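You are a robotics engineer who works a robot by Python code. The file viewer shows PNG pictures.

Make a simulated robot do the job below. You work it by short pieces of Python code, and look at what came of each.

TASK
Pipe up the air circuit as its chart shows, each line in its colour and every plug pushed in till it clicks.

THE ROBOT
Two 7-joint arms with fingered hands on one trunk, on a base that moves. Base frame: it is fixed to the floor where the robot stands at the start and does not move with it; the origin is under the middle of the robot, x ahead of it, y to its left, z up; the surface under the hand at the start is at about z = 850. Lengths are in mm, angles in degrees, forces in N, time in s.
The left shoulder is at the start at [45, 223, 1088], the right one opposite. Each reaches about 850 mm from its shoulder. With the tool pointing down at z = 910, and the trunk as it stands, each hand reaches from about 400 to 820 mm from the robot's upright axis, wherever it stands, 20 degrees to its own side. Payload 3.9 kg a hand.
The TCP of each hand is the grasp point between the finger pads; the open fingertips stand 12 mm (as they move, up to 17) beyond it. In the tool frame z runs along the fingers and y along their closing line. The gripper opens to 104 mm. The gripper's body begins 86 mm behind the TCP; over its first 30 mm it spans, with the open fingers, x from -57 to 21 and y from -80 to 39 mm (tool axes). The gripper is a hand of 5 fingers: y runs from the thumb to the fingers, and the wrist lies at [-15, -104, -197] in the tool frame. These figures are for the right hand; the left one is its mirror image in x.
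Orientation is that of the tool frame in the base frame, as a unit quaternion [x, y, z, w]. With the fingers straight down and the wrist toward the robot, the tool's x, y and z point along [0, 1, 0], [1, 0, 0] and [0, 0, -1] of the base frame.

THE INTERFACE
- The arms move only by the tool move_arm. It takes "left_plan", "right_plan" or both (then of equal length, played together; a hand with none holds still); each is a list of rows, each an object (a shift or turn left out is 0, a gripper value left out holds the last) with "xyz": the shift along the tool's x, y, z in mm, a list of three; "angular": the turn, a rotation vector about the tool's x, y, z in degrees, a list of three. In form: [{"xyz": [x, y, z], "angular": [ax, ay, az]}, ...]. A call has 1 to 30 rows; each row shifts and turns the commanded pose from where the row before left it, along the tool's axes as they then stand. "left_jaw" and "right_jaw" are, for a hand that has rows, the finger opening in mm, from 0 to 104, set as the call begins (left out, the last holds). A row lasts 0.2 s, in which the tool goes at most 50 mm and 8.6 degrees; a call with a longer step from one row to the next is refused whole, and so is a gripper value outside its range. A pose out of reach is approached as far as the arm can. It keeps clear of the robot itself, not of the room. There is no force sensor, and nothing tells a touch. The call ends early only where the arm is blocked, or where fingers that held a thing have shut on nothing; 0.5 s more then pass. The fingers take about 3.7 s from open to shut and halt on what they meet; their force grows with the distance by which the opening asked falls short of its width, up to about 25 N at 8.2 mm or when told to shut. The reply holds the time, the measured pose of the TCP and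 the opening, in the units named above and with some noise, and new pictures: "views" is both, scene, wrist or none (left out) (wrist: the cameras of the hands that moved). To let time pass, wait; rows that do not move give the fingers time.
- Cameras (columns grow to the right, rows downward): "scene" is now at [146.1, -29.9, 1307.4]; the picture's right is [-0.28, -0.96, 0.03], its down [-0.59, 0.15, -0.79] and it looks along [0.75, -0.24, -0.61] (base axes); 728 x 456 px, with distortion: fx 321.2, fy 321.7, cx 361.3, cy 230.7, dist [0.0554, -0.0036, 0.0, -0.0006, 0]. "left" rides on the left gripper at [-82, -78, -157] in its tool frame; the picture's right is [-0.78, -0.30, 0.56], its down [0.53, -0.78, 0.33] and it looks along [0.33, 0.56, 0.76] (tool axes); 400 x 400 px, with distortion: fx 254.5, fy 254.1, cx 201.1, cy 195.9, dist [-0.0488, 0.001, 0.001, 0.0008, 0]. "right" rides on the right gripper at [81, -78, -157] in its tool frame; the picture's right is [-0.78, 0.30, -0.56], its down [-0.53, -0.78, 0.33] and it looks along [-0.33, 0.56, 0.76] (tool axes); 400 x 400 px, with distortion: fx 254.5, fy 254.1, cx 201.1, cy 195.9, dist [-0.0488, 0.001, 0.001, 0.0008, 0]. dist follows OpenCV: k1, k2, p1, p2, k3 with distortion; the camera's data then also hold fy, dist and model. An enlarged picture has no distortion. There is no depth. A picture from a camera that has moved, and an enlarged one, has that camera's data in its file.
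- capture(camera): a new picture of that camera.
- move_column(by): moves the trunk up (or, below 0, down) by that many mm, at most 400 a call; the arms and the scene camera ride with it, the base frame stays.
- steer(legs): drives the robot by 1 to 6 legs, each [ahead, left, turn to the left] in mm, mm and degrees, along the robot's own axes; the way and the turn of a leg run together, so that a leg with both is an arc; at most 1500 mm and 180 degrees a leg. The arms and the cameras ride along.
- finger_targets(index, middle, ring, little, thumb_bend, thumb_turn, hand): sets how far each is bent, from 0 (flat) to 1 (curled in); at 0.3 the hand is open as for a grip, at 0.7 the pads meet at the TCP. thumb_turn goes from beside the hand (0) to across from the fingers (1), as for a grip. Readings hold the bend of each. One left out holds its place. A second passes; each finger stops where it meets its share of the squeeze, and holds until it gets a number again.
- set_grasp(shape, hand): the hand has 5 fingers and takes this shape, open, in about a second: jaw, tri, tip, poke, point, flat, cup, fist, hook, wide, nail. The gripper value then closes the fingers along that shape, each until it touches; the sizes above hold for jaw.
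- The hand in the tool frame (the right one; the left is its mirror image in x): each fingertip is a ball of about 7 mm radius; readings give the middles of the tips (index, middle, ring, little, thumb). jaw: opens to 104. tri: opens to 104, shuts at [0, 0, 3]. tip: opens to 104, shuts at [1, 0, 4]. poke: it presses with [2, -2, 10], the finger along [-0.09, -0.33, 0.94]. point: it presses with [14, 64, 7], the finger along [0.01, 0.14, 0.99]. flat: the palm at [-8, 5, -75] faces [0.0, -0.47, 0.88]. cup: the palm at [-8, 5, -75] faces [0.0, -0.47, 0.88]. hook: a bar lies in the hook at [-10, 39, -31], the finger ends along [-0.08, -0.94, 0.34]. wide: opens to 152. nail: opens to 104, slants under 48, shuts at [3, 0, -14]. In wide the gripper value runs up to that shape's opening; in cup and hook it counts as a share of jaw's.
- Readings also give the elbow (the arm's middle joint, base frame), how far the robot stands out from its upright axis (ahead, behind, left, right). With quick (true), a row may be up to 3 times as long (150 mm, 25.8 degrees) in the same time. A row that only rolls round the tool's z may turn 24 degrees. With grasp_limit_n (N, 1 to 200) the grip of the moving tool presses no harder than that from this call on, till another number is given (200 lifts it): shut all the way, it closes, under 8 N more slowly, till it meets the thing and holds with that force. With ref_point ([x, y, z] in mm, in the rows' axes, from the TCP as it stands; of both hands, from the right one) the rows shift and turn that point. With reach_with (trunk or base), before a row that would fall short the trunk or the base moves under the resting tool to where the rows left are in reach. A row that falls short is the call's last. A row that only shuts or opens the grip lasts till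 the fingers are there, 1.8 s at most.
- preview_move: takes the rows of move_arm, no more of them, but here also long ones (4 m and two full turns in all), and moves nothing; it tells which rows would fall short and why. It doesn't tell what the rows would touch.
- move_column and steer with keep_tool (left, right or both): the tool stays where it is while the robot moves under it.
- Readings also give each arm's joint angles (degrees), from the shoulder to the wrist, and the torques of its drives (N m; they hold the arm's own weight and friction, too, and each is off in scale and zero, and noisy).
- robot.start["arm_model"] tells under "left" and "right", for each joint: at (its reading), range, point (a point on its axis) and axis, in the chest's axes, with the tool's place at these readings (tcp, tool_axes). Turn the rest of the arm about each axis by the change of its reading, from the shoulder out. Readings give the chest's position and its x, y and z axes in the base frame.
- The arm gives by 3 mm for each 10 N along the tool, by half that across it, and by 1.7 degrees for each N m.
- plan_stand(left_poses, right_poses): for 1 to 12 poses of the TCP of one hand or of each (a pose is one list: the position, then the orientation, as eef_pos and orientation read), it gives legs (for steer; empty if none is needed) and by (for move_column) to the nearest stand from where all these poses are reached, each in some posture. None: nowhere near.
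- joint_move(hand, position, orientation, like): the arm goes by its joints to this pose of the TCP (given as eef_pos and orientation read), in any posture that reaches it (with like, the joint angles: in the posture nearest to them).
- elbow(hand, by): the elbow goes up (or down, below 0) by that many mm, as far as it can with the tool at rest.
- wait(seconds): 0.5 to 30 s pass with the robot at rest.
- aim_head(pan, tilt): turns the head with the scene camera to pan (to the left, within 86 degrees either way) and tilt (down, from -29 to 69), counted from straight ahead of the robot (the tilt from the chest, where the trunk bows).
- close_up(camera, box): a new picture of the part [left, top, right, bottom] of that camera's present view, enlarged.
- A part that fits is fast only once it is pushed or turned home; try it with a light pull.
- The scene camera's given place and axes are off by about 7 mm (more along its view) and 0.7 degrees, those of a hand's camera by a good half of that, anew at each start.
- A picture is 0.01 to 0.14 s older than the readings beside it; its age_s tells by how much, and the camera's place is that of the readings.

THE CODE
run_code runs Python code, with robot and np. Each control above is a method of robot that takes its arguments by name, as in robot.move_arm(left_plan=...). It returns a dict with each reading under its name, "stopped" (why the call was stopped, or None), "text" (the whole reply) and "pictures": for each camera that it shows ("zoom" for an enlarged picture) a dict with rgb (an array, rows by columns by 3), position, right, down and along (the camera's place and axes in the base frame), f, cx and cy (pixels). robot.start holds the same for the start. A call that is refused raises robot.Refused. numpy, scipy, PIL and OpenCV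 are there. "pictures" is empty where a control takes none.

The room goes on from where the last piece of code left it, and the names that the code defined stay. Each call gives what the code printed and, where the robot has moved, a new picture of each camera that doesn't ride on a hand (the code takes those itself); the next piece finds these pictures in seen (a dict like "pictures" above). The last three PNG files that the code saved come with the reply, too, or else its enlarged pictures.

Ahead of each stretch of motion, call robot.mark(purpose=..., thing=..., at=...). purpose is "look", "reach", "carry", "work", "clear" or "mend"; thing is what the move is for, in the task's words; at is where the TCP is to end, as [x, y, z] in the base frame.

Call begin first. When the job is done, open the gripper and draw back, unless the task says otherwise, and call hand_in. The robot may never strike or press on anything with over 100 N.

Request:
begin()

```text
The code runs in /workdir/runs/start0.
time: 0.0
left_eef_pos: [479.4, 2.1, 1125.1]
left_orientation: [0.707, 0.707, 0.0, -0.001]
left_gripper_width: 103.7
left_shape: jaw
left_bend: [0.3, 0.3, 0.3, 0.3, 0.3, 0.97]
left_fingertips: [[-4.7, 58.7, 3.0], [11.1, 58.8, 4.0], [28.1, 59.6, -0.2], [43.0, 57.0, -19.2], [0.5, -58.8, 2.3]]
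left_joint angles: [114.3, 15.0, -67.0, 95.4, 71.9, -108.5, 73.7]
left_joint torques: [17.17, -0.42, 5.26, -1.45, -0.77, 0.29, -0.07]
left_elbow: [347.0, 288.6, 1193.6]
right_eef_pos: [352.7, -360.8, 1104.0]
right_orientation: [0.707, 0.707, 0.0, 0.0]
right_gripper_width: 103.7
right_shape: jaw
right_bend: [0.3, 0.3, 0.3, 0.3, 0.3, 0.97]
right_fingertips: [[6.6, 58.9, 3.8], [-11.4, 59.0, 4.5], [-28.0, 58.6, 0.2], [-42.9, 57.0, -19.7], [-0.1, -58.9, 2.1]]
right_joint angles: [75.0, 73.9, -12.6, 124.1, -91.0, 113.7, -140.0]
right_joint torques: [10.27, 3.19, 3.99, -1.65, -0.62, -0.55, 0.03]
right_elbow: [138.7, -539.6, 1072.2]
trunk travel left (down, up): [-209.0, 183.0]
robot x, y, heading: [0.3, -0.6, -0.1]
stands out: [556.0, 411.0, 356.0, 615.0]
chest position: [5.3, -1.9, 1091.5]
chest axes: [[0.9926, 0.0002, -0.1213], [0.0, 1.0, 0.0017], [0.1213, -0.0017, 0.9926]]
head pan, tilt: [-16.6, 31.1]
at 0 s; pictures: scene
```

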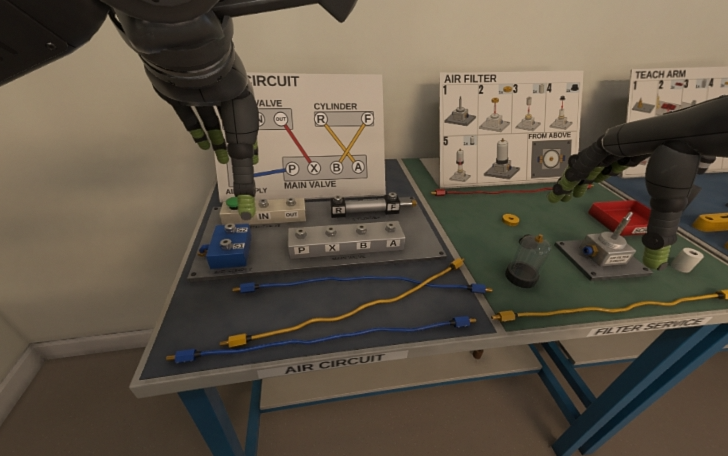

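```python
from PIL import Image
import cv2, json
print(robot.start.keys())
print(json.dumps(robot.start['arm_model'],default=str)[:3000])
def save(p,name):
    Image.fromarray(p['rgb']).save(name)
r=robot.capture(camera='scene'); S0=r['pictures']['scene']
print({k:(v if k!='rgb' else v.shape) for k,v in S0.items()})
r=robot.close_up(camera='scene',box=[200,60,400,200]); z=r['pictures']['zoom']; save(z,'a.png')
print({k:(v if k!='rgb' else v.shape) for k,v in z.items()})
r=robot.close_up(camera='scene',box=[180,170,460,300]); save(r['pictures']['zoom'],'b.png')
r=robot.capture(camera='left'); save(r['pictures']['left'],'c.png')
```

```text
dict_keys(['stopped', 'text', 'time', 'left_eef_pos', 'left_orientation', 'left_gripper_width', 'left_shape', 'left_bend', 'left_fingertips', 'left_joint angles', 'left_joint torques', 'left_elbow', 'right_eef_pos', 'right_orientation', 'right_gripper_width', 'right_shape', 'right_bend', 'right_fingertips', 'right_joint angles', 'right_joint torques', 'right_elbow', 'trunk travel left (down, up)', 'robot x, y, heading', 'stands out', 'chest position', 'chest axes', 'head pan, tilt', 'pictures', 'arm_model'])
{"left": {"at": [114.34, 14.96, -66.99, 95.38, 71.9, -108.52, 73.68], "range": [[-66.0, 170.0], [-23.0, 147.0], [-147.0, 147.0], [2.0, 144.0], [-164.0, 164.0], [-115.0, 115.0], [-172.0, 172.0]], "point": [[38.7, 155.4, 0.2], [38.7, 224.9, 0.1], [125.2, 250.3, 39.3], [328.1, 291.9, 139.9], [343.0, 207.4, 189.0], [337.2, 20.5, 274.6], [375.3, 20.4, 235.0]], "axis": [[-0.0002, -1.0, 0.0017], [-0.4132, 0.0016, 0.9106], [-0.8798, -0.2586, -0.3988], [0.4722, -0.3792, -0.7958], [0.0282, 0.9088, -0.4163], [-0.6908, -0.2833, -0.6652], [-0.694, 0.0019, 0.7199]], "slides": [false, false, false, false, false, false, false], "tcp": [464.7, 5.1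, 91.5], "tool_axes": [[-0.0005, 1.0, -0.0031], [0.9927, 0.0009, 0.121], [0.121, -0.003, -0.9926]]}, "right": {"at": [75.03, 73.91, -12.62, 124.14, -90.95, 113.69, -140.0], "range": [[-66.0, 170.0], [-23.0, 147.0], [-147.0, 147.0], [2.0, 144.0], [-164.0, 164.0], [-115.0, 115.0], [-172.0, 172.0]], "point": [[38.7, -151.7, 0.8], [38.7, -221.2, 0.9], [65.0, -315.6, -6.0], [135.4, -534.8, -4.2], [166.8, -492.8, 79.6], [213.1, -371.4, 239.0], [251.3, -371.5, 199.4]], "axis": [[-0.0002, -1.0, 0.0017], [-0.2572, -0.0016, -0.9663], [0.2677, -0.961, -0.0697], [-0.8499, -0.2695, 0.4528], [0.2255, 0.5906, 0.7748], [-0.4621, 0.765, -0.4487], [0.6948, -0.0021, -0.7192]], "slides": [false, false, false, false, false, false, false], "tcp": [340.9, -356.9, 55.9], "tool_axes": [[0.0003, 1.0, -0.0027], [0.9925, 0.0001, 0.122], [0.122, -0.0027, -0.9925]]}}
{'position': array([ 146.1,  -29.9, 1307.4]), 'right': array([-0.2834, -0.9584,  0.033 ]), 'down': array([-0.5949,  0.1487, -0.7899]), 'along': array([ 0.7522, -0.2434, -0.6124]), 'f': 321.2, 'cx': 361.3, 'cy': 230.7, 'fy': 321.7, 'dist': array([ 0.0554, -0.0036,  0.    , -0.0006,  0.    ]), 'model': 'radial', 'age_s': 0.086, 'rgb': (456, 728, 3)}
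{'position': array([ 146.1,  -29.9, 1307.4]), 'right': array([-0.2834, -0.9584,  0.033 ]), 'down': array([-0.5949,  0.1487, -0.7899]), 'along': array([ 0.7522, -0.2434, -0.6124]), 'f': 1058.7, 'cx': 562.2, 'cy': 552.9, 'age_s': 0.086, 'rgb': (453, 728, 3)}
at 0 s; pictures: a.png, b.png, c.png
```

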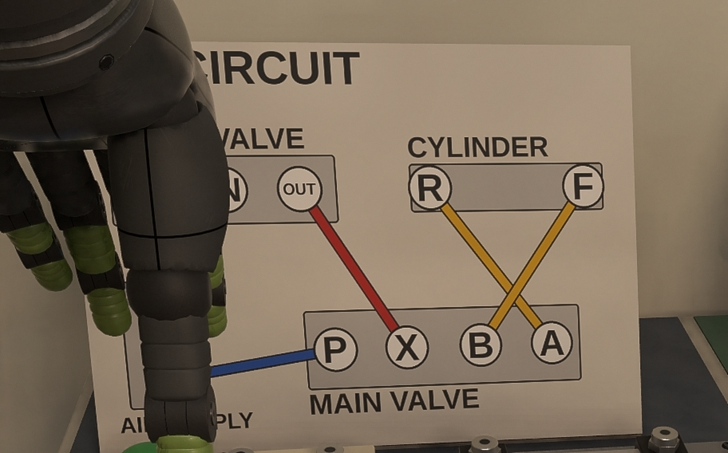

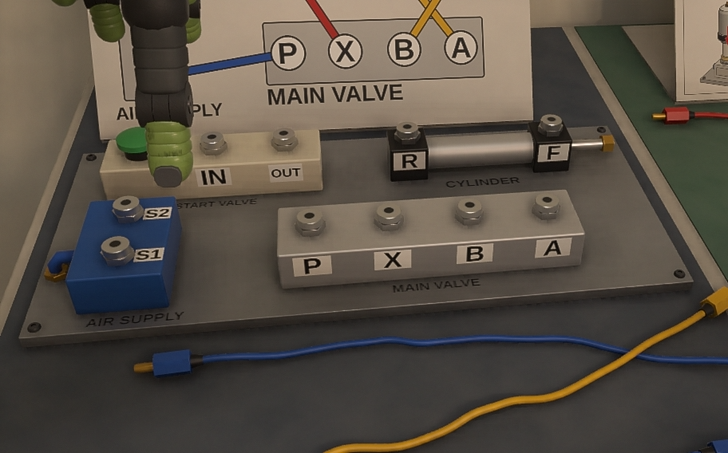

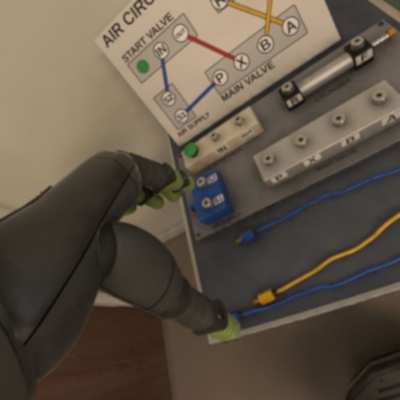

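```python
r=robot.close_up(camera='left',box=[110,0,330,150]); save(r['pictures']['zoom'],'a.png')
r=robot.close_up(camera='scene',box=[420,160,728,350]); save(r['pictures']['zoom'],'b.png')
r=robot.capture(camera='right'); save(r['pictures']['right'],'c.png')
```

```text
at 0 s; pictures: a.png, b.png, c.png
```

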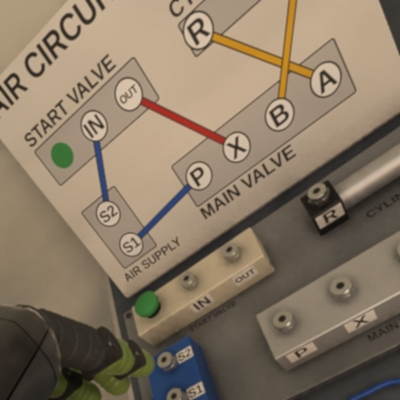

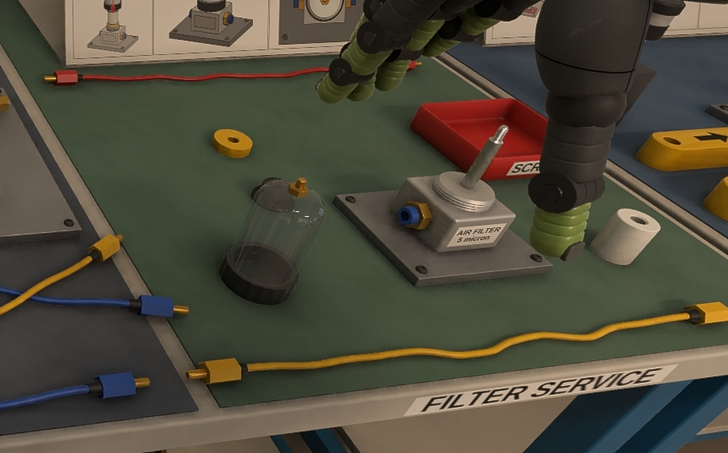

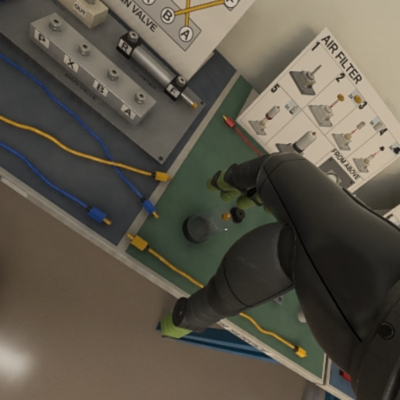

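```python
from scipy.spatial.transform import Rotation as Rot
def ray(p,u,v):
    fx=p['f']; fy=p.get('fy',fx)
    if 'dist' in p and p['dist'] is not None:
        K=np.array([[fx,0,p['cx']],[0,fy,p['cy']],[0,0,1.]])
        x,y=cv2.undistortPoints(np.array([[[u,v]]],float),K,np.array(p['dist'],float))[0,0]
    else:
        x=(u-p['cx'])/fx; y=(v-p['cy'])/fy
    d=np.array(p['right'])*x+np.array(p['down'])*y+np.array(p['along'])
    return np.array(p['position'],float),d/np.linalg.norm(d)
def onz(p,u,v,z):
    o,d=ray(p,u,v); return o+d*(z-o[2])/d[2]
def proj(p,X):
    X=np.array(X,float)-p['position']
    c=np.array([X@p['right'],X@p['down'],X@p['along']])
    x,y=c[0]/c[2],c[1]/c[2]
    if 'dist' in p:
        k1,k2,p1,p2,k3=p['dist']; r2=x*x+y*y; k=1+k1*r2+k2*r2*r2
        x,y=x*k+2*p1*x*y+p2*(r2+2*x*x), y*k+p1*(r2+2*y*y)+2*p2*x*y
    return np.array([p['f']*x+p['cx'],p.get('fy',p['f'])*y+p['cy']])
def tri(obs):
    A=np.zeros((3,3));b=np.zeros(3);rs=[]
    for p,u,v in obs:
        o,d=ray(p,u,v); M=np.eye(3)-np.outer(d,d); A+=M;b+=M@o; rs.append((o,M))
    X=np.linalg.solve(A,b)
    return X,[round(float(np.linalg.norm(M@(X-o))),1) for o,M in rs]
def zoom(cam,box,name=None):
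    p=robot.close_up(camera=cam,box=[float(b) for b in box])['pictures']['zoom']
    if name: save(p,name)
    return p
np.set_printoptions(precision=2,suppress=True)
Z1=zoom('scene',[160,320,280,395],'a.png')
Z2=zoom('scene',[195,195,315,270],'b.png')
Z3=zoom('scene',[420,255,540,330],'c.png')
```

```text
at 0 s; pictures: a.png, b.png, c.png
```

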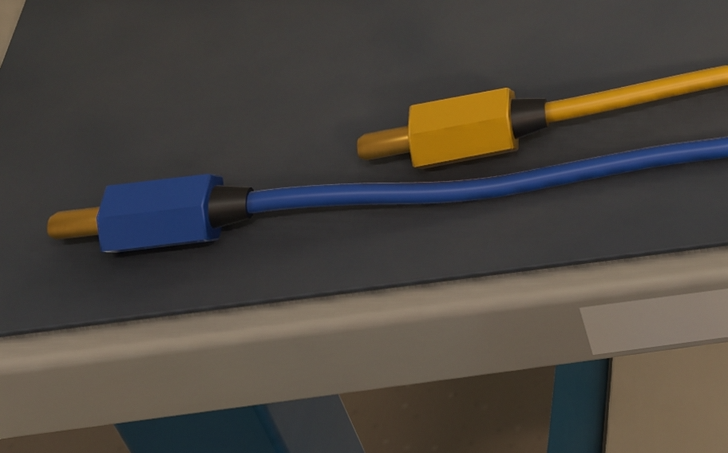

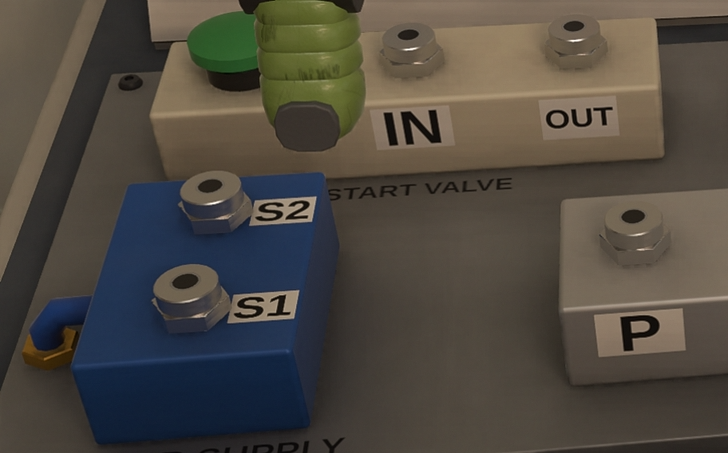

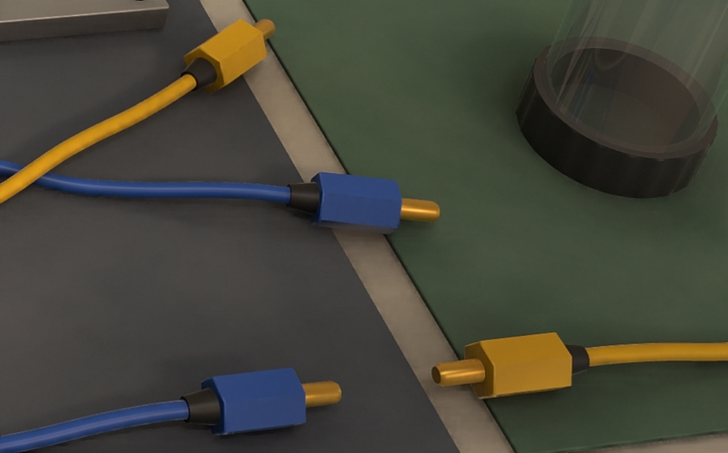

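```python
L0=robot.capture(camera='left')['pictures']['left']; R0=robot.capture(camera='right')['pictures']['right']
def big(p,name,s=2):
    im=Image.fromarray(p['rgb']); im=im.resize((im.width*s,im.height*s),Image.BICUBIC); im.save(name)
ZL1=zoom('left',[180,110,290,220]); big(ZL1,'a.png')
ZR1=zoom('right',[45,10,205,170]); big(ZR1,'b.png')
Z4=zoom('scene',[285,180,415,261],'c.png')
```

```text
at 0 s; pictures: a.png, b.png, c.png
```

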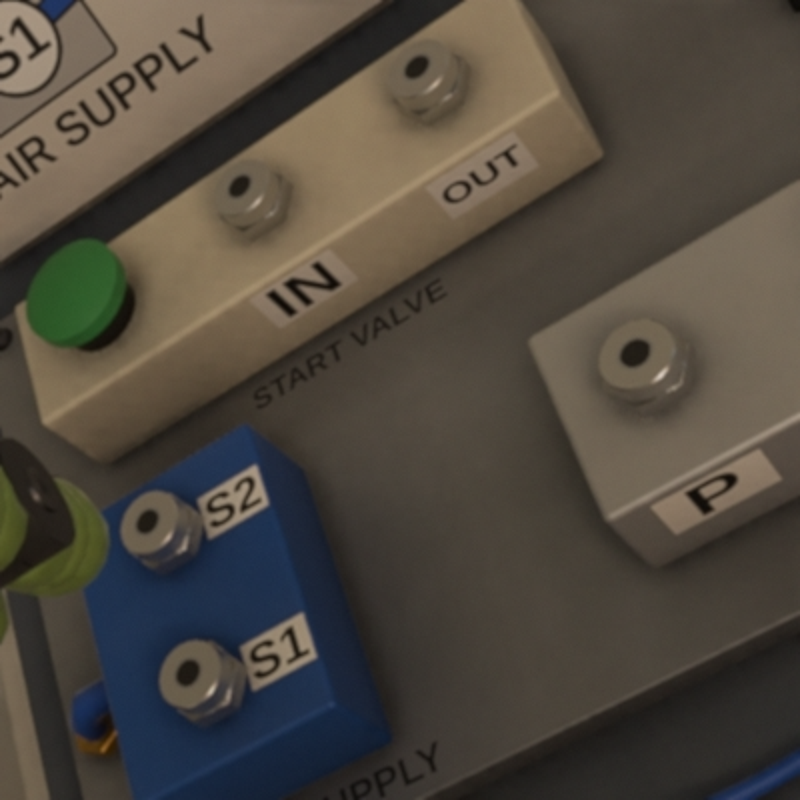

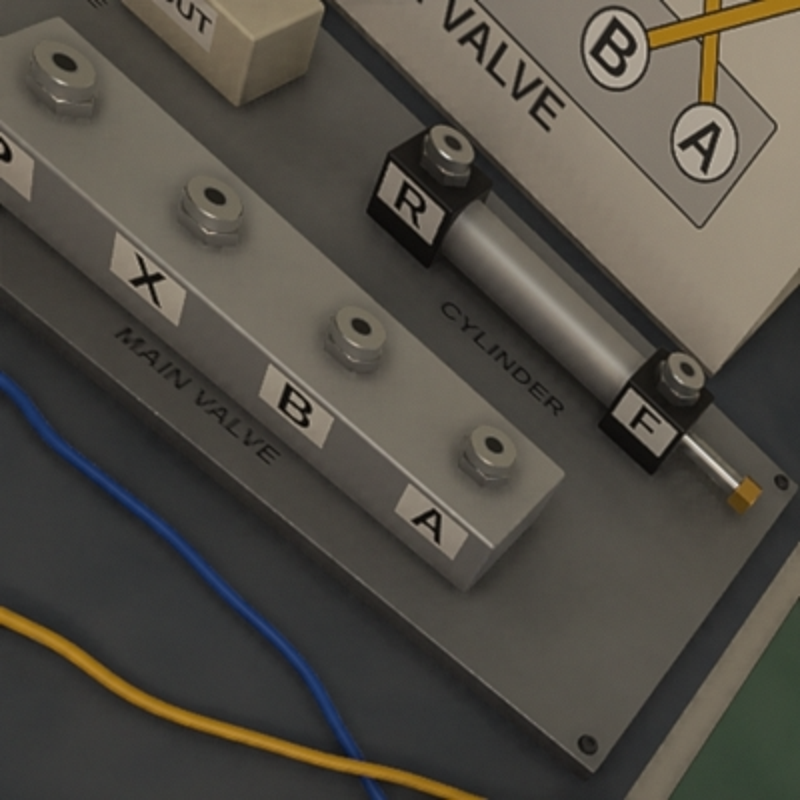

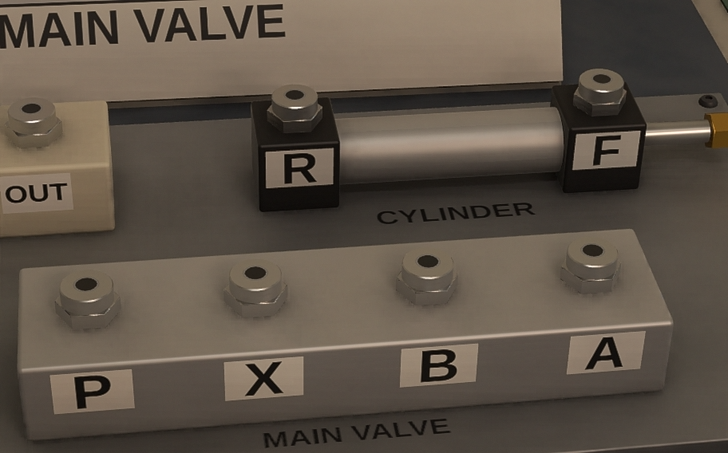

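```python
def dark(p,u,v,r=10):
    g=p['rgb'].astype(float).mean(2)
    u=int(round(u));v=int(round(v))
    x0=max(0,u-2*r);y0=max(0,v-2*r)
    sub=g[y0:v+2*r+1,x0:u+2*r+1]
    lo=cv2.GaussianBlur(g,(0,0),1)[v,u]
    from scipy import ndimage as ni
    yy,xx=np.mgrid[:sub.shape[0],:sub.shape[1]]
    ring=(np.abs(xx+x0-u)>r*1.3)&(np.abs(xx+x0-u)<r*1.8)&(np.abs(yy+y0-v)<r*0.5)
    hi=np.median(sub[ring]); th=(lo+hi)/2
    lab,n=ni.label(sub<th); m=lab==lab[v-y0,u-x0]
    m2=ni.binary_dilation(m,iterations=1)
    w=np.clip((hi-sub)/(hi-lo),0,1)*m2
    return (xx*w).sum()/w.sum()+x0,(yy*w).sum()/w.sum()+y0,m.sum()
ZL2=zoom('left',[255,20,400,190]); big(ZL2,'a.png')
O={}
def add(n,p,u,v,r):
    a,b,s=dark(p,u,v,r); O.setdefault(n,[]).append((p,a,b)); print(n,round(a-u,1),round(b-v,1),s)
for n,u,v in [('S2',210,186),('S1',185,281),('IN',408,35),('OUT',573,26),('P',633,216)]: add(n,Z2,u,v,11)
for n,u,v in [('R',295,94),('F',601,78),('X',255,272),('B',427,261),('A',593,250)]: add(n,Z4,u,v,10)
for n,u,v in [('S2',147,521),('S1',188,672),('IN',239,187),('OUT',417,67),('P',635,352)]: add(n,ZL1,u/2,v/2,6)
for n,u,v in [('P',64,63),('X',215,197),('B',362,327),('A',494,445),('R',453,144),('F',687,371)]: add(n,ZR1,u/2,v/2,5)
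for n in O: print(n,tri(O[n]))
```

```text
S2 -0.4 -0.5 248
S1 -0.2 -0.0 298
IN -0.2 -0.7 166
OUT 0.4 -0.2 166
P -0.3 0.0 248
R -0.7 0.4 134
F 0.4 0.4 125
X -0.1 0.5 203
B 0.5 -0.1 194
A -0.6 -0.0 186
S2 -0.3 -0.1 97
S1 -0.5 0.0 117
IN -0.2 -0.9 78
OUT -0.5 -0.4 95
P -0.4 0.2 156
P -0.1 -0.7 78
X -0.4 -0.7 66
B -0.9 -0.7 58
A -0.4 -0.4 51
R -0.5 -1.0 43
F -0.4 -1.3 33
S2 (array([681.37,  60.33, 934.98]), [3.3, 3.3])
S1 (array([637.92,  66.58, 932.17]), [2.9, 2.9])
IN (array([752.82,  -2.29, 937.79]), [5.0, 5.0])
OUT (array([752.46, -57.49, 933.07]), [5.9, 5.9])
P (array([659.79, -65.13, 911.28]), [4.6, 6.9, 2.5])
R (array([ 757.54, -167.75,  918.9 ]), [0.6, 0.6])
F (array([ 739.39, -293.54,  921.11]), [2.0, 2.0])
X (array([ 649.86, -128.3 ,  914.61]), [0.1, 0.1])
B (array([ 642.03, -189.97,  915.15]), [0.8, 0.8])
A (array([ 633.93, -250.28,  916.  ]), [1.6, 1.6])
at 0 s; pictures: a.png
```

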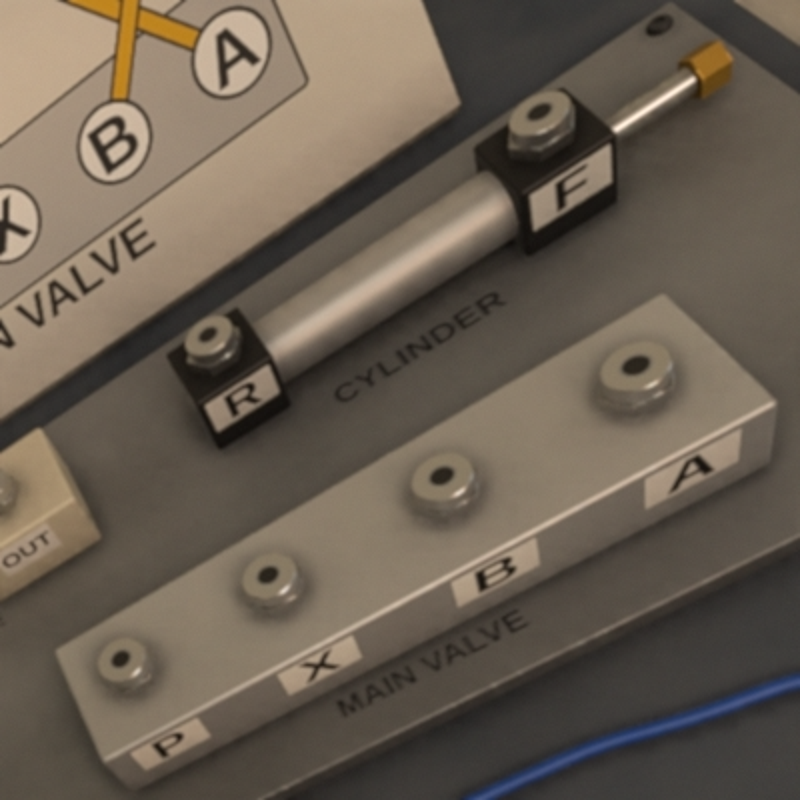

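```python
for n,u,v in [('P',120,660),('X',268,575),('B',442,475),('A',636,365),('R',208,335),('F',539,112)]: add(n,ZL2,u/2,v/2,5.5)
for nm,p,pts in [('blue2 L',Z1,[(48,226),(100,219),(215,207),(250,202)]),('yel1 L',Z1,[(358,148),(410,139),(514,120),(548,113)]),('blue1 R',Z3,[(438,211),(398,207),(318,198),(288,195)]),('blue2 R',Z3,[(340,391),(302,395),(212,405),(185,409)]),('yel2 L',Z3,[(435,375),(476,371),(566,359),(588,356)]),('yel1 R',Z3,[(270,25),(255,37),(205,70),(188,80)])]:
    P=[onz(p,u,v,859) for u,v in pts]; print(nm,P,[round(np.linalg.norm(P[i]-P[i+1]),1) for i in range(3)])
for nm,u,v in [('red L',439,192),('red R',590,185),('blue1 L',247,288),('yel2 R',724,294),('tableFL',131,387),('tableFR',728,308),('chart BL',219,202),('chart BR',386,195),('fchart BL',440,187),('plateFL',189,277),('plateFR',446,254),('bowl',520,275),('defl',510,220)]:
    print(nm,onz(S0,u,v,855))
Z5=zoom('scene',[420,150,620,235],'a.png')
Z6=zoom('scene',[540,100,728,280],'b.png')
ZR2=zoom('right',[200,85,290,175]); big(ZR2,'c.png')
```

```text
Traceback (most recent call last):
  File "code6", line 2, in <module>
    for n,u,v in [('P',120,660),('X',268,575),('B',442,475),('A',636,365),('R',208,335),('F',539,112)]: add(n,ZL2,u/2,v/2,5.5)
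                                                                                                        ~~~^^^^^^^^^^^^^^^^^^^
  File "code5", line 19, in add
    a,b,s=dark(p,u,v,r); O.setdefault(n,[]).append((p,a,b)); print(n,round(a-u,1),round(b-v,1),s)
          ~~~~^^^^^^^^^
  File "code5", line 6, in dark
    sub=g[y0:v+2*r+1,x0:u+2*r+1]
        ~^^^^^^^^^^^^^^^^^^^^^^^
TypeError: slice indices must be integers or None or have an __index__ method
at 0 s; pictures: none, as the robot has not moved
```

```python
for n,u,v in [('P',120,660),('X',268,575),('B',442,475),('A',636,365),('R',208,335),('F',539,112)]: add(n,ZL2,u/2,v/2,5)
for nm,p,pts in [('blue2 L',Z1,[(48,226),(100,219),(215,207),(250,202)]),('yel1 L',Z1,[(358,148),(410,139),(514,120),(548,113)]),('blue1 R',Z3,[(438,211),(398,207),(318,198),(288,195)]),('blue2 R',Z3,[(340,391),(302,395),(212,405),(185,409)]),('yel2 L',Z3,[(435,375),(476,371),(566,359),(588,356)]),('yel1 R',Z3,[(270,25),(255,37),(205,70),(188,80)])]:
    P=[onz(p,u,v,859) for u,v in pts]; print(nm,P,[round(np.linalg.norm(P[i]-P[i+1]),1) for i in range(3)])
for nm,u,v in [('red L',439,192),('red R',590,185),('blue1 L',247,288),('yel2 R',724,294),('tableFL',131,387),('tableFR',728,308),('chart BL',219,202),('chart BR',386,195),('fchart BL',440,187),('plateFL',189,277),('plateFR',446,254),('bowl',520,275),('defl',510,220)]:
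    print(nm,onz(S0,u,v,855))
Z5=zoom('scene',[420,150,620,235],'a.png')
Z6=zoom('scene',[540,100,728,280],'b.png')
ZR2=zoom('right',[200,85,290,175]); big(ZR2,'c.png')
```

```text
P -0.1 -0.9 55
X -0.4 -0.4 64
B -0.5 0.0 78
A -0.5 -0.3 92
R -0.5 -0.6 45
F -0.3 -0.5 68
blue2 L [array([476.37, 152.19, 859.  ]), array([475.09, 140.45, 859.  ]), array([471.21, 114.06, 859.  ]), array([470.41, 105.98, 859.  ])] [np.float64(11.8), np.float64(26.7), np.float64(8.1)]
yel1 L [array([479.28,  81.21, 859.  ]), array([478.56,  68.71, 859.  ]), array([477.4 ,  43.32, 859.  ]), array([477.26,  34.9 , 859.  ])] [np.float64(12.5), np.float64(25.4), np.float64(8.4)]
blue1 R [array([ 465.55, -393.16,  859.  ]), array([ 470.2 , -381.95,  859.  ]), array([ 479.89, -359.67,  859.  ]), array([ 483.4, -351.2,  859. ])] [np.float64(12.1), np.float64(24.3), np.float64(9.2)]
blue2 R [array([ 414.2 , -326.21,  859.  ]), array([ 415.81, -315.03,  859.  ]), array([ 419.43, -288.71,  859.  ]), array([ 420.21, -280.72,  859.  ])] [np.float64(11.3), np.float64(26.6), np.float64(8.0)]
yel2 L [array([ 411.94, -355.65,  859.  ]), array([ 410.08, -367.93,  859.  ]), array([ 406.91, -395.85,  859.  ]), array([ 406.15, -402.76,  859.  ])] [np.float64(12.4), np.float64(28.1), np.float64(7.0)]
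yel1 R [array([ 554.16, -386.72,  859.  ]), array([ 550.1 , -378.54,  859.  ]), array([ 539.98, -353.8 ,  859.  ]), array([ 537.15, -345.91,  859.  ])] [np.float64(9.1), np.float64(26.7), np.float64(8.4)]
red L [ 816.29 -466.75  855.  ]
red R [ 747.09 -905.59  855.  ]
blue1 L [588.8   41.67 855.  ]
yel2 R [ 358.06 -803.85  855.  ]
tableFL [447.4 189.8 855. ]
tableFR [ 332.94 -773.34  855.  ]
chart BL [900.22 102.58 855.  ]
chart BR [ 835.92 -318.8   855.  ]
fchart BL [ 840.44 -482.28  855.  ]
plateFL [644.77 142.79 855.  ]
plateFR [ 580.76 -361.63  855.  ]
bowl [ 488.88 -473.93  855.  ]
defl [ 654.46 -574.15  855.  ]
at 0 s; pictures: a.png, b.png, c.png
```

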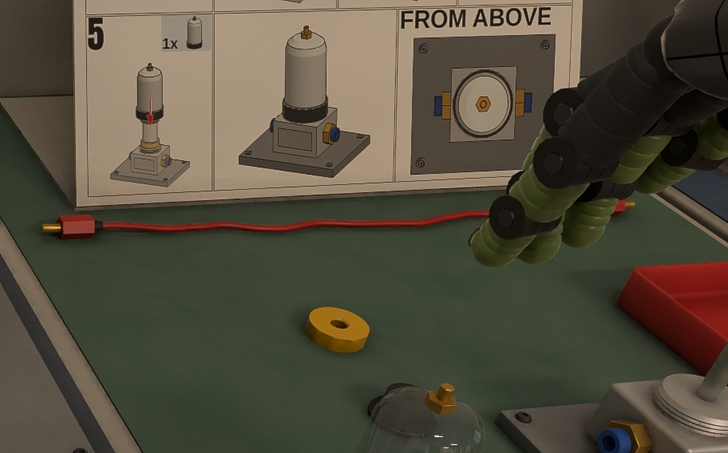

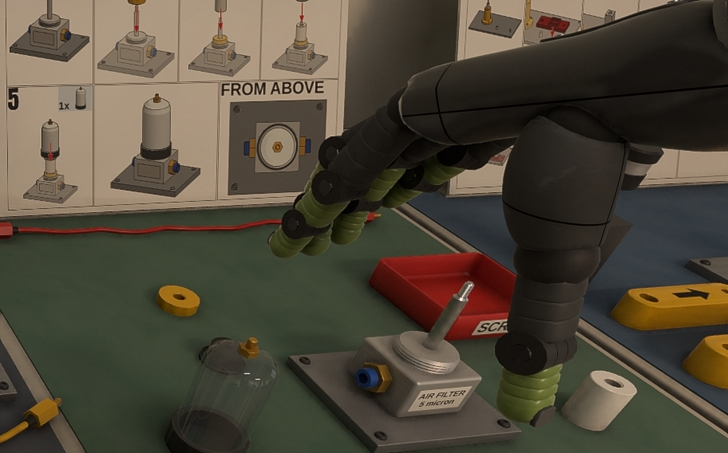

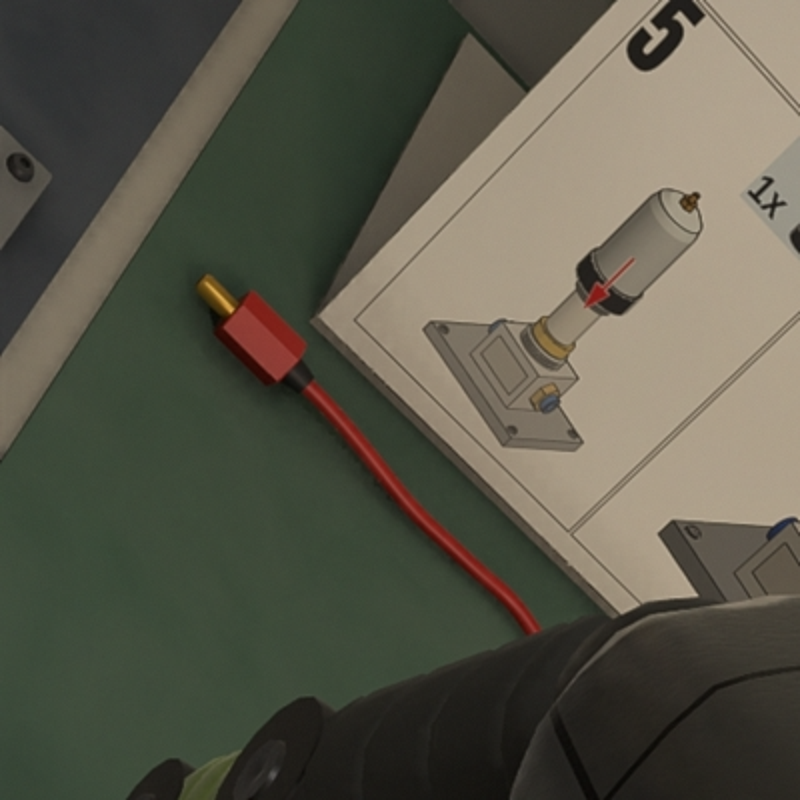

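```python
from scipy.optimize import least_squares
AM=robot.start['arm_model']; ST=dict(robot.start)
def fk(h,q,st=None,allp=False):
    st=st or ST; m=AM[h]; R=np.eye(3); t=np.zeros(3); pts=[]
    for i in range(7):
        a=np.array(m['axis'][i]); a=a/np.linalg.norm(a); p=np.array(m['point'][i])
        pts.append(R@p+t)
        Ri=cv2.Rodrigues(a*np.radians(q[i]-m['at'][i]))[0]
        t=R@(p-Ri@p)+t; R=R@Ri
    C=np.array(st['chest axes']).T; c=np.array(st['chest position'])
    P=C@(R@np.array(m['tcp'])+t)+c; Rt=C@R@np.array(m['tool_axes']).T
    if allp: return P,Rt,[C@p+c for p in pts]
    return P,Rt
def ik(h,P,Rt,q0,st=None,w=0.02):
    rg=np.array(AM[h]['range']); q0=np.clip(q0,rg[:,0]+2.1,rg[:,1]-2.1)
    def f(q):
        p,R=fk(h,q,st); return np.r_[p-P,200*Rot.from_matrix(R@Rt.T).as_rotvec(),w*(q-q0)]
    s=least_squares(f,q0,bounds=(rg[:,0]+2,rg[:,1]-2),max_nfev=60)
    return s.x,np.linalg.norm(s.fun[:6])
def unit(v): v=np.array(v,float); return v/np.linalg.norm(v)
def Rz(d): return Rot.from_euler('z',d,degrees=True).as_matrix()
SG={'right':1,'left':-1}
def dtool(h,a): return np.array([-SG[h]*np.sin(np.radians(a)),0,np.cos(np.radians(a))])
def frame(dt,dw,yw):
    yt=np.array([0,1.,0]); yt=unit(yt-dt*(yt@dt)); yw=unit(np.array(yw)-dw*(np.array(yw)@dw))
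    return np.c_[dw,yw,np.cross(dw,yw)]@np.c_[dt,yt,np.cross(dt,yt)].T
def Rpick(h,d,a=45):
    d=unit([d[0],d[1],0]); y=np.cross([0,0,1.],d)*SG[h]
    return frame(dtool(h,a),d,y)
def Rins(h,yaw,a=45,dt=None):
    return frame(dtool(h,a) if dt is None else unit(dt),np.array([0,0,-1.]),Rz(yaw)@[1,0,0])
def stand(x,y,hd,dz=0):
    c=np.array(robot.start['chest position'])+[0,0,dz]
    return {'chest position':Rz(hd)@c+[x,y,0],'chest axes':(Rz(hd)@np.array(robot.start['chest axes']).T).T}
tests=[('left','y1L',[478,56,864],Rpick('left',[.05,1])),('left','b1L',[589,42,864],Rpick('left',[.1,1])),('left','b2L',[473,127,864],Rpick('left',[.13,1])),('left','y2L',[408,-382,864],Rpick('left',[.13,1])),
('left','R',[757,-168,940],Rins('left',-8)),('left','R30',[757,-168,940],Rins('left',25)),('left','B',[642,-190,940],Rins('left',-8)),('left','B50',[642,-190,940],Rins('left',45)),('left','OUT',[770,-57,940],Rins('left',0)),('left','S1',[655,70,940],Rins('left',0)),
('right','y1R',[545,-366,864],Rpick('right',[.38,-1])),('right','b1R',[475,-370,864],Rpick('right',[-.4,-1])),('right','b2R',[417,-300,864],Rpick('right',[-.13,-1])),
('right','A',[634,-250,940],Rins('right',-8)),('right','F',[740,-293,940],Rins('right',-8)),('right','X',[650,-128,940],Rins('right',-60)),('right','P',[660,-65,940],Rins('right',-60)),('right','IN',[775,0,940],Rins('right',-8)),('right','IN60',[775,0,940],Rins('right',-60))]
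def probe(st):
  for h,n,P,R in tests:
    out=[]
    for seed in ([60,40,-40,80,70,-60,40],[60,40,-40,80,-100,60,-130]):
        q,e=ik(h,np.array(P,float),R,np.array(seed,float),st); out.append((q.round(0),round(e,1)))
    print(h,n,*out)
probe(stand(90,-60,-8))
ZL3=zoom('left',[200,200,400,400]); big(ZL3,'a.png')
```

```text
left y1L (array([ 113.,   13., -120.,  129.,   69., -113.,  103.]), np.float64(0.0)) (array([ 113.,   13., -120.,  129., -111.,  113.,  -77.]), np.float64(0.0))
left b1L (array([ 101.,   22., -108.,  111.,   47., -113.,   73.]), np.float64(0.0)) (array([ 101.,   22., -108.,  111., -133.,  113., -107.]), np.float64(0.0))
left b2L (array([ 114.,   27., -125.,  141.,   56., -113.,   98.]), np.float64(0.0)) (array([ 114.,   27., -126.,  141., -124.,  113.,  -82.]), np.float64(0.0))
left y2L (array([  89.,  -21.,  -90.,   85.,   47., -108.,   79.]), np.float64(139.1)) (array([  89.,  -21.,  -90.,   85., -133.,  108., -101.]), np.float64(139.1))
left R (array([ 72.,  16., -46.,  72.,  57., -57.,  53.]), np.float64(0.0)) (array([  73.,   17.,  -50.,   72., -120.,   55., -125.]), np.float64(0.0))
left R30 (array([ 66.,   9., -46.,  85.,  15., -75.,  97.]), np.float64(0.0)) (array([  68.,   11.,  -50.,   85., -162.,   74.,  -80.]), np.float64(0.0))
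left B (array([ 62.,  18., -45., 100.,  43., -68.,  73.]), np.float64(0.0)) (array([  64.,   20.,  -49.,  100., -135.,   66., -105.]), np.float64(0.0))
left B50 (array([  62.,   -0.,  -56.,  101.,   -5., -108.,  119.]), np.float64(0.0)) (array([  80.,    8.,  -76.,  101., -162.,  105.,  -38.]), np.float64(0.0))
left OUT (array([ 67.,  29., -41.,  81.,  58., -59.,  57.]), np.float64(0.0)) (array([  69.,   31.,  -45.,   81., -120.,   57., -122.]), np.float64(0.0))
left S1 (array([ 48.,  57., -30., 111.,  70., -57.,  60.]), np.float64(0.0)) (array([  50.,   59.,  -33.,  111., -109.,   55., -119.]), np.float64(0.0))
right y1R (array([ 64.,  49., -68., 129.,  15., -94.,  22.]), np.float64(0.0)) (array([  73.,   51.,  -78.,  129., -162.,   92., -152.]), np.float64(0.0))
right b1R (array([ 109.,   31., -119.,  122.,   57., -113.,   87.]), np.float64(0.0)) (array([ 109.,   31., -119.,  122., -123.,  113.,  -93.]), np.float64(0.0))
right b2R (array([ 113.,   18., -122.,  137.,   63., -113.,  102.]), np.float64(0.0)) (array([ 113.,   18., -122.,  137., -117.,  113.,  -78.]), np.float64(0.0))
right A (array([ 57.,  42., -37., 104.,  66., -62.,  58.]), np.float64(0.0)) (array([  59.,   44.,  -40.,  104., -113.,   60., -121.]), np.float64(0.0))
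right F (array([ 68.,  31., -39.,  72.,  73., -60.,  37.]), np.float64(0.0)) (array([  70.,   33.,  -42.,   72., -104.,   58., -143.]), np.float64(0.0))
right X (array([  59.,    5.,  -52.,  108.,   -4., -107.,  115.]), np.float64(0.0)) (array([  78.,   15.,  -73.,  107., -162.,  104.,  -41.]), np.float64(0.0))
right P (array([  63.,   -3.,  -58.,   98.,   -5., -107.,  121.]), np.float64(0.0)) (array([  81.,    5.,  -77.,   98., -162.,  104.,  -38.]), np.float64(0.0))
right IN (array([ 76.,  -2., -51.,  58.,  46., -54.,  62.]), np.float64(0.0)) (array([  78.,   -1.,  -55.,   58., -131.,   52., -115.]), np.float64(0.0))
right IN60 (array([ 79., -17., -63.,  55.,   4., -84., 126.]), np.float64(0.0)) (array([  86.,  -14.,  -76.,   55., -162.,   83.,  -46.]), np.float64(0.0))
at 0 s; pictures: a.png
```

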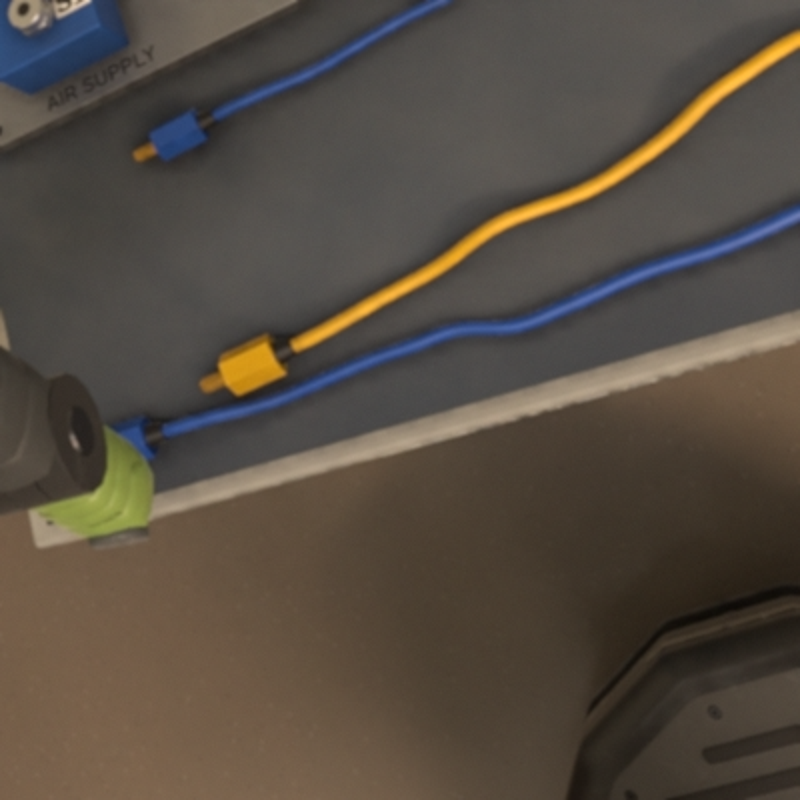

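```python
probe(stand(90,-60,-8,150))
for u,v in [(570,790),(585,710),(660,625),(780,590)]:
    print([onz(ZL3,u/2,v/2,z) for z in (100,200,300)])
for u,v in [(180,392),(207,388),(215,455),(243,455),(262,408),(540,373),(540,345),(580,410)]:
    print(u,v,[onz(S0,u,v,z) for z in (0,200,400,600,800)])
def pose7(P,R): return [float(x) for x in np.r_[P,Rot.from_matrix(R).as_quat()]]
T={n:(h,np.array(P,float),R) for h,n,P,R in tests}
print(robot.plan_stand(left_poses=[pose7(*T[n][1:]) for n in ['b2L','y1L','b1L','R','S1','OUT']],right_poses=[pose7(*T[n][1:]) for n in ['b2R','y1R','b1R','IN','A','F']]))
```

```text
left y1L (array([  16.,   10.,  -50.,  115.,  -46., -113.,   19.]), np.float64(0.0)) (array([  88.,   12., -128.,  115., -134.,  113.,  -76.]), np.float64(0.0))
left b1L (array([  63.,   22.,  -89.,   98.,    8., -112.,   57.]), np.float64(0.0)) (array([  71.,   21.,  -99.,   98., -162.,  111., -114.]), np.float64(0.0))
left b2L (array([  18.,   30.,  -55.,  125.,  -32., -113.,   28.]), np.float64(0.0)) (array([  87.,   26., -131.,  125., -148.,  113.,  -81.]), np.float64(0.0))
left y2L (array([  52.,  -21.,  -90.,   77.,    1., -105.,   65.]), np.float64(132.1)) (array([  62.,  -21.,  -95.,   77., -162.,  104., -107.]), np.float64(133.5))
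left R (array([ 59.,  13., -47.,  62.,  57., -42.,  42.]), np.float64(0.0)) (array([  61.,   15.,  -52.,   62., -121.,   40., -136.]), np.float64(0.0))
left R30 (array([ 49.,   6., -43.,  76.,   2., -58.,  95.]), np.float64(0.0)) (array([  75.,   18.,  -87.,   76., -162.,   52.,  -49.]), np.float64(0.1))
left B (array([ 45.,  16., -45.,  92.,  35., -52.,  63.]), np.float64(0.0)) (array([  46.,   18.,  -49.,   92., -145.,   50., -114.]), np.float64(0.0))
left B50 (array([ 44.,   1., -59.,  93., -19., -90., 125.]), np.float64(0.0)) (array([  81.,    8., -102.,   93., -162.,   90.,  -16.]), np.float64(0.0))
left OUT (array([ 54.,  26., -42.,  72.,  56., -43.,  47.]), np.float64(0.0)) (array([  55.,   28.,  -47.,   72., -122.,   41., -131.]), np.float64(0.0))
left S1 (array([ 32.,  52., -33., 102.,  64., -39.,  50.]), np.float64(0.0)) (array([  34.,   54.,  -37.,  102., -116.,   37., -128.]), np.float64(0.0))
right y1R (array([ 46.,  46., -73., 115.,  -6., -79.,  30.]), np.float64(0.0)) (array([ 103.,   27., -145.,  114., -162.,   75., -100.]), np.float64(10.2))
right b1R (array([  78.,   31., -111.,  109.,   31., -113.,   84.]), np.float64(0.0)) (array([  78.,   31., -111.,  109., -150.,  113.,  -96.]), np.float64(0.0))
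right b2R (array([  17.,   20.,  -55.,  121.,  -39., -113.,   22.]), np.float64(0.0)) (array([  88.,   16., -131.,  121., -141.,  113.,  -77.]), np.float64(0.0))
right A (array([ 41.,  39., -40.,  96.,  61., -45.,  47.]), np.float64(0.0)) (array([  43.,   41.,  -43.,   96., -118.,   43., -131.]), np.float64(0.0))
right F (array([ 56.,  28., -39.,  63.,  76., -47.,  21.]), np.float64(0.0)) (array([  57.,   29.,  -43.,   63., -102.,   45., -158.]), np.float64(0.0))
right X (array([ 40.,   7., -54.,  99., -18., -87., 120.]), np.float64(0.0)) (array([  83.,   15., -105.,   99., -162.,   87.,  -14.]), np.float64(0.1))
right P (array([ 46.,  -1., -61.,  90., -18., -89., 126.]), np.float64(0.0)) (array([  80.,    5., -101.,   90., -162.,   89.,  -17.]), np.float64(0.0))
right IN (array([ 64.,  -5., -51.,  47.,  44., -37.,  53.]), np.float64(0.0)) (array([  66.,   -4.,  -56.,   47., -133.,   35., -125.]), np.float64(0.0))
right IN60 (array([ 67., -19., -69.,  43.,  -5., -69., 136.]), np.float64(0.0)) (array([  78.,  -17.,  -93.,   43., -162.,   68.,  -32.]), np.float64(0.0))
[array([159.74, 200.22, 100.  ]), array([180.29, 176.51, 200.  ]), array([200.85, 152.8 , 300.  ])]
[array([209.45, 154.26, 100.  ]), array([225.8 , 134.44, 200.  ]), array([242.15, 114.61, 300.  ])]
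[array([251.43,  57.65, 100.  ]), array([264.23,  46.  , 200.  ]), array([277.03,  34.34, 300.  ])]
[array([250.36, -45.5 , 100.  ]), array([263.25, -48.44, 200.  ]), array([276.14, -51.37, 300.  ])]
180 392 [array([941.62, 426.29,   0.  ]), array([819.93, 356.51, 200.  ]), array([698.23, 286.72, 400.  ]), array([576.54, 216.93, 600.  ]), array([454.84, 147.15, 800.  ])]
207 388 [array([928.21, 330.06,   0.  ]), array([808.57, 274.99, 200.  ]), array([688.92, 219.93, 400.  ]), array([569.28, 164.86, 600.  ]), array([449.64, 109.8 , 800.  ])]
215 455 [array([683.03, 283.94,   0.  ]), array([600.89, 235.93, 200.  ]), array([518.75, 187.92, 400.  ]), array([436.62, 139.91, 600.  ]), array([354.48,  91.9 , 800.  ])]
243 455 [array([655.48, 194.72,   0.  ]), array([577.55, 160.36, 200.  ]), array([499.63, 126.  , 400.  ]), array([421.71,  91.64, 600.  ]), array([343.79,  57.28, 800.  ])]
262 408 [array([790.4 , 128.21,   0.  ]), array([691.84, 104.03, 200.  ]), array([593.27,  79.84, 400.  ]), array([494.71,  55.65, 600.  ]), array([396.15,  31.46, 800.  ])]
540 373 [array([  623.64, -1007.86,     0.  ]), array([ 550.59, -858.26,  200.  ]), array([ 477.54, -708.65,  400.  ]), array([ 404.49, -559.05,  600.  ]), array([ 331.43, -409.44,  800.  ])]
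540 345 [array([  734.28, -1103.61,     0.  ]), array([ 644.3 , -939.36,  200.  ]), array([ 554.33, -775.11,  400.  ]), array([ 464.35, -610.86,  600.  ]), array([ 374.37, -446.61,  800.  ])]
580 410 [array([  463.41, -1051.21,     0.  ]), array([ 414.87, -894.97,  200.  ]), array([ 366.33, -738.74,  400.  ]), array([ 317.79, -582.5 ,  600.  ]), array([ 269.25, -426.27,  800.  ])]
{'stopped': None, 'text': 'legs: [[225.0, 0.0, 0.0], [0.0, 0.0, -15.0]]\nby: 100.0', 'legs': [[225.0, 0.0, 0.0], [0.0, 0.0, -15.0]], 'by': 100.0, 'pictures': {}}
at 0 s; pictures: scene
```

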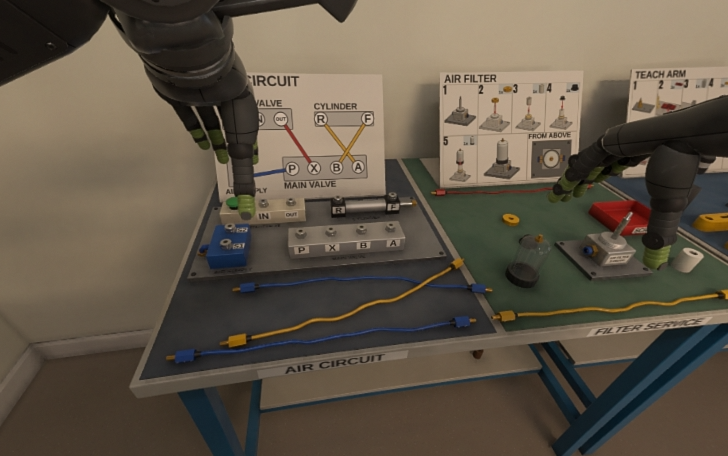

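```python
def upd(r):
    global ST
    for k,v in r.items():
        if k!='pictures': ST[k]=v
    if r.get('stopped'): print('STOPPED:',r['stopped'])
    return r
def cur(h): return np.array(ST[h+'_eef_pos'],float),Rot.from_quat(ST[h+'_orientation']).as_matrix()
def show(h):
    print(h,'pos',ST[h+'_eef_pos'],'w',ST[h+'_gripper_width'],'q',ST[h+'_joint angles'],'\n  tips',ST[h+'_fingertips'],'bend',ST[h+'_bend'],'\n  tq',ST[h+'_joint torques'],'elbow',ST[h+'_elbow'])
robot.mark(purpose='reach',thing='blue line, left plug',at=[473,127,864])
r=upd(robot.move_column(by=130)); print(r['text'])
upd(robot.set_grasp(shape='tip',hand='left')); r=upd(robot.set_grasp(shape='tip',hand='right'))
show('left');show('right')
S1=robot.capture(camera='scene')['pictures']['scene']
big(robot.capture(camera='left')['pictures']['left'],'a.png')
big(robot.capture(camera='right')['pictures']['right'],'b.png')
```

```text
time: 2.1
left_eef_pos: [480.0, 0.6, 1254.7]
left_orientation: [0.706, 0.708, 0.001, 0.001]
left_gripper_width: 103.7
left_shape: jaw
left_bend: [0.3, 0.3, 0.3, 0.3, 0.3, 0.97]
left_fingertips: [[-4.7, 58.7, 3.0], [11.1, 58.8, 4.0], [28.1, 59.6, -0.2], [43.0, 57.0, -19.2], [0.5, -58.8, 2.3]]
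left_joint angles: [97.4, 9.5, -55.4, 90.5, 56.7, -115.1, 63.9]
left_joint torques: [18.69, -1.36, 5.24, -0.95, -0.72, 0.28, -0.07]
left_elbow: [333.7, 262.5, 1276.0]
right_eef_pos: [351.9, -360.7, 1233.4]
right_orientation: [0.707, 0.707, 0.002, 0.0]
right_gripper_width: 103.7
right_shape: jaw
right_bend: [0.3, 0.3, 0.3, 0.3, 0.3, 0.97]
right_fingertips: [[6.6, 58.9, 3.8], [-11.4, 59.0, 4.5], [-28.0, 58.6, 0.2], [-42.9, 57.0, -19.7], [-0.1, -58.9, 2.1]]
right_joint angles: [72.5, 73.2, -21.7, 120.9, -95.0, 109.1, -141.9]
right_joint torques: [11.87, 2.23, 4.57, -1.76, -0.51, -0.47, 0.0]
right_elbow: [115.0, -534.1, 1210.9]
trunk travel left (down, up): [-339.0, 53.0]
robot x, y, heading: [0.3, -0.6, -0.1]
stands out: [556.0, 342.0, 330.0, 613.0]
chest position: [-25.4, -3.0, 1225.3]
chest axes: [[0.9999, 0.0, -0.0122], [0.0, 1.0, 0.0019], [0.0122, -0.0019, 0.9999]]
head pan, tilt: [-16.6, 31.1]
left pos [479.4, 1.1, 1255.6] w 97.8 q [97.5, 9.5, -55.3, 90.3, 56.8, -115.1, 63.8] 
  tips [[0.0, 58.3, 1.7], [8.5, -3.5, -46.9], [24.6, -7.9, -55.6], [36.4, -9.8, -61.2], [-0.1, -59.9, 2.8]] bend [0.31, 0.93, 0.95, 0.96, 0.3, 0.97] 
  tq [18.85, -0.4, 5.13, -0.65, -0.79, 0.48, -0.07] elbow [333.7, 262.5, 1276.0]
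right pos [352.3, -361.3, 1233.0] w 97.8 q [72.6, 73.1, -21.7, 120.9, -95.0, 109.2, -141.9] 
  tips [[0.5, 58.3, 2.3], [-9.0, -2.9, -43.0], [-25.2, -7.7, -49.3], [-35.6, -9.2, -55.9], [-0.1, -58.9, 2.1]] bend [0.31, 0.9, 0.92, 0.92, 0.3, 0.97] 
  tq [11.91, 2.43, 4.4, -1.43, -0.57, -0.51, -0.01] elbow [116.4, -533.9, 1208.3]
at 4 s; pictures: scene, a.png, b.png
```

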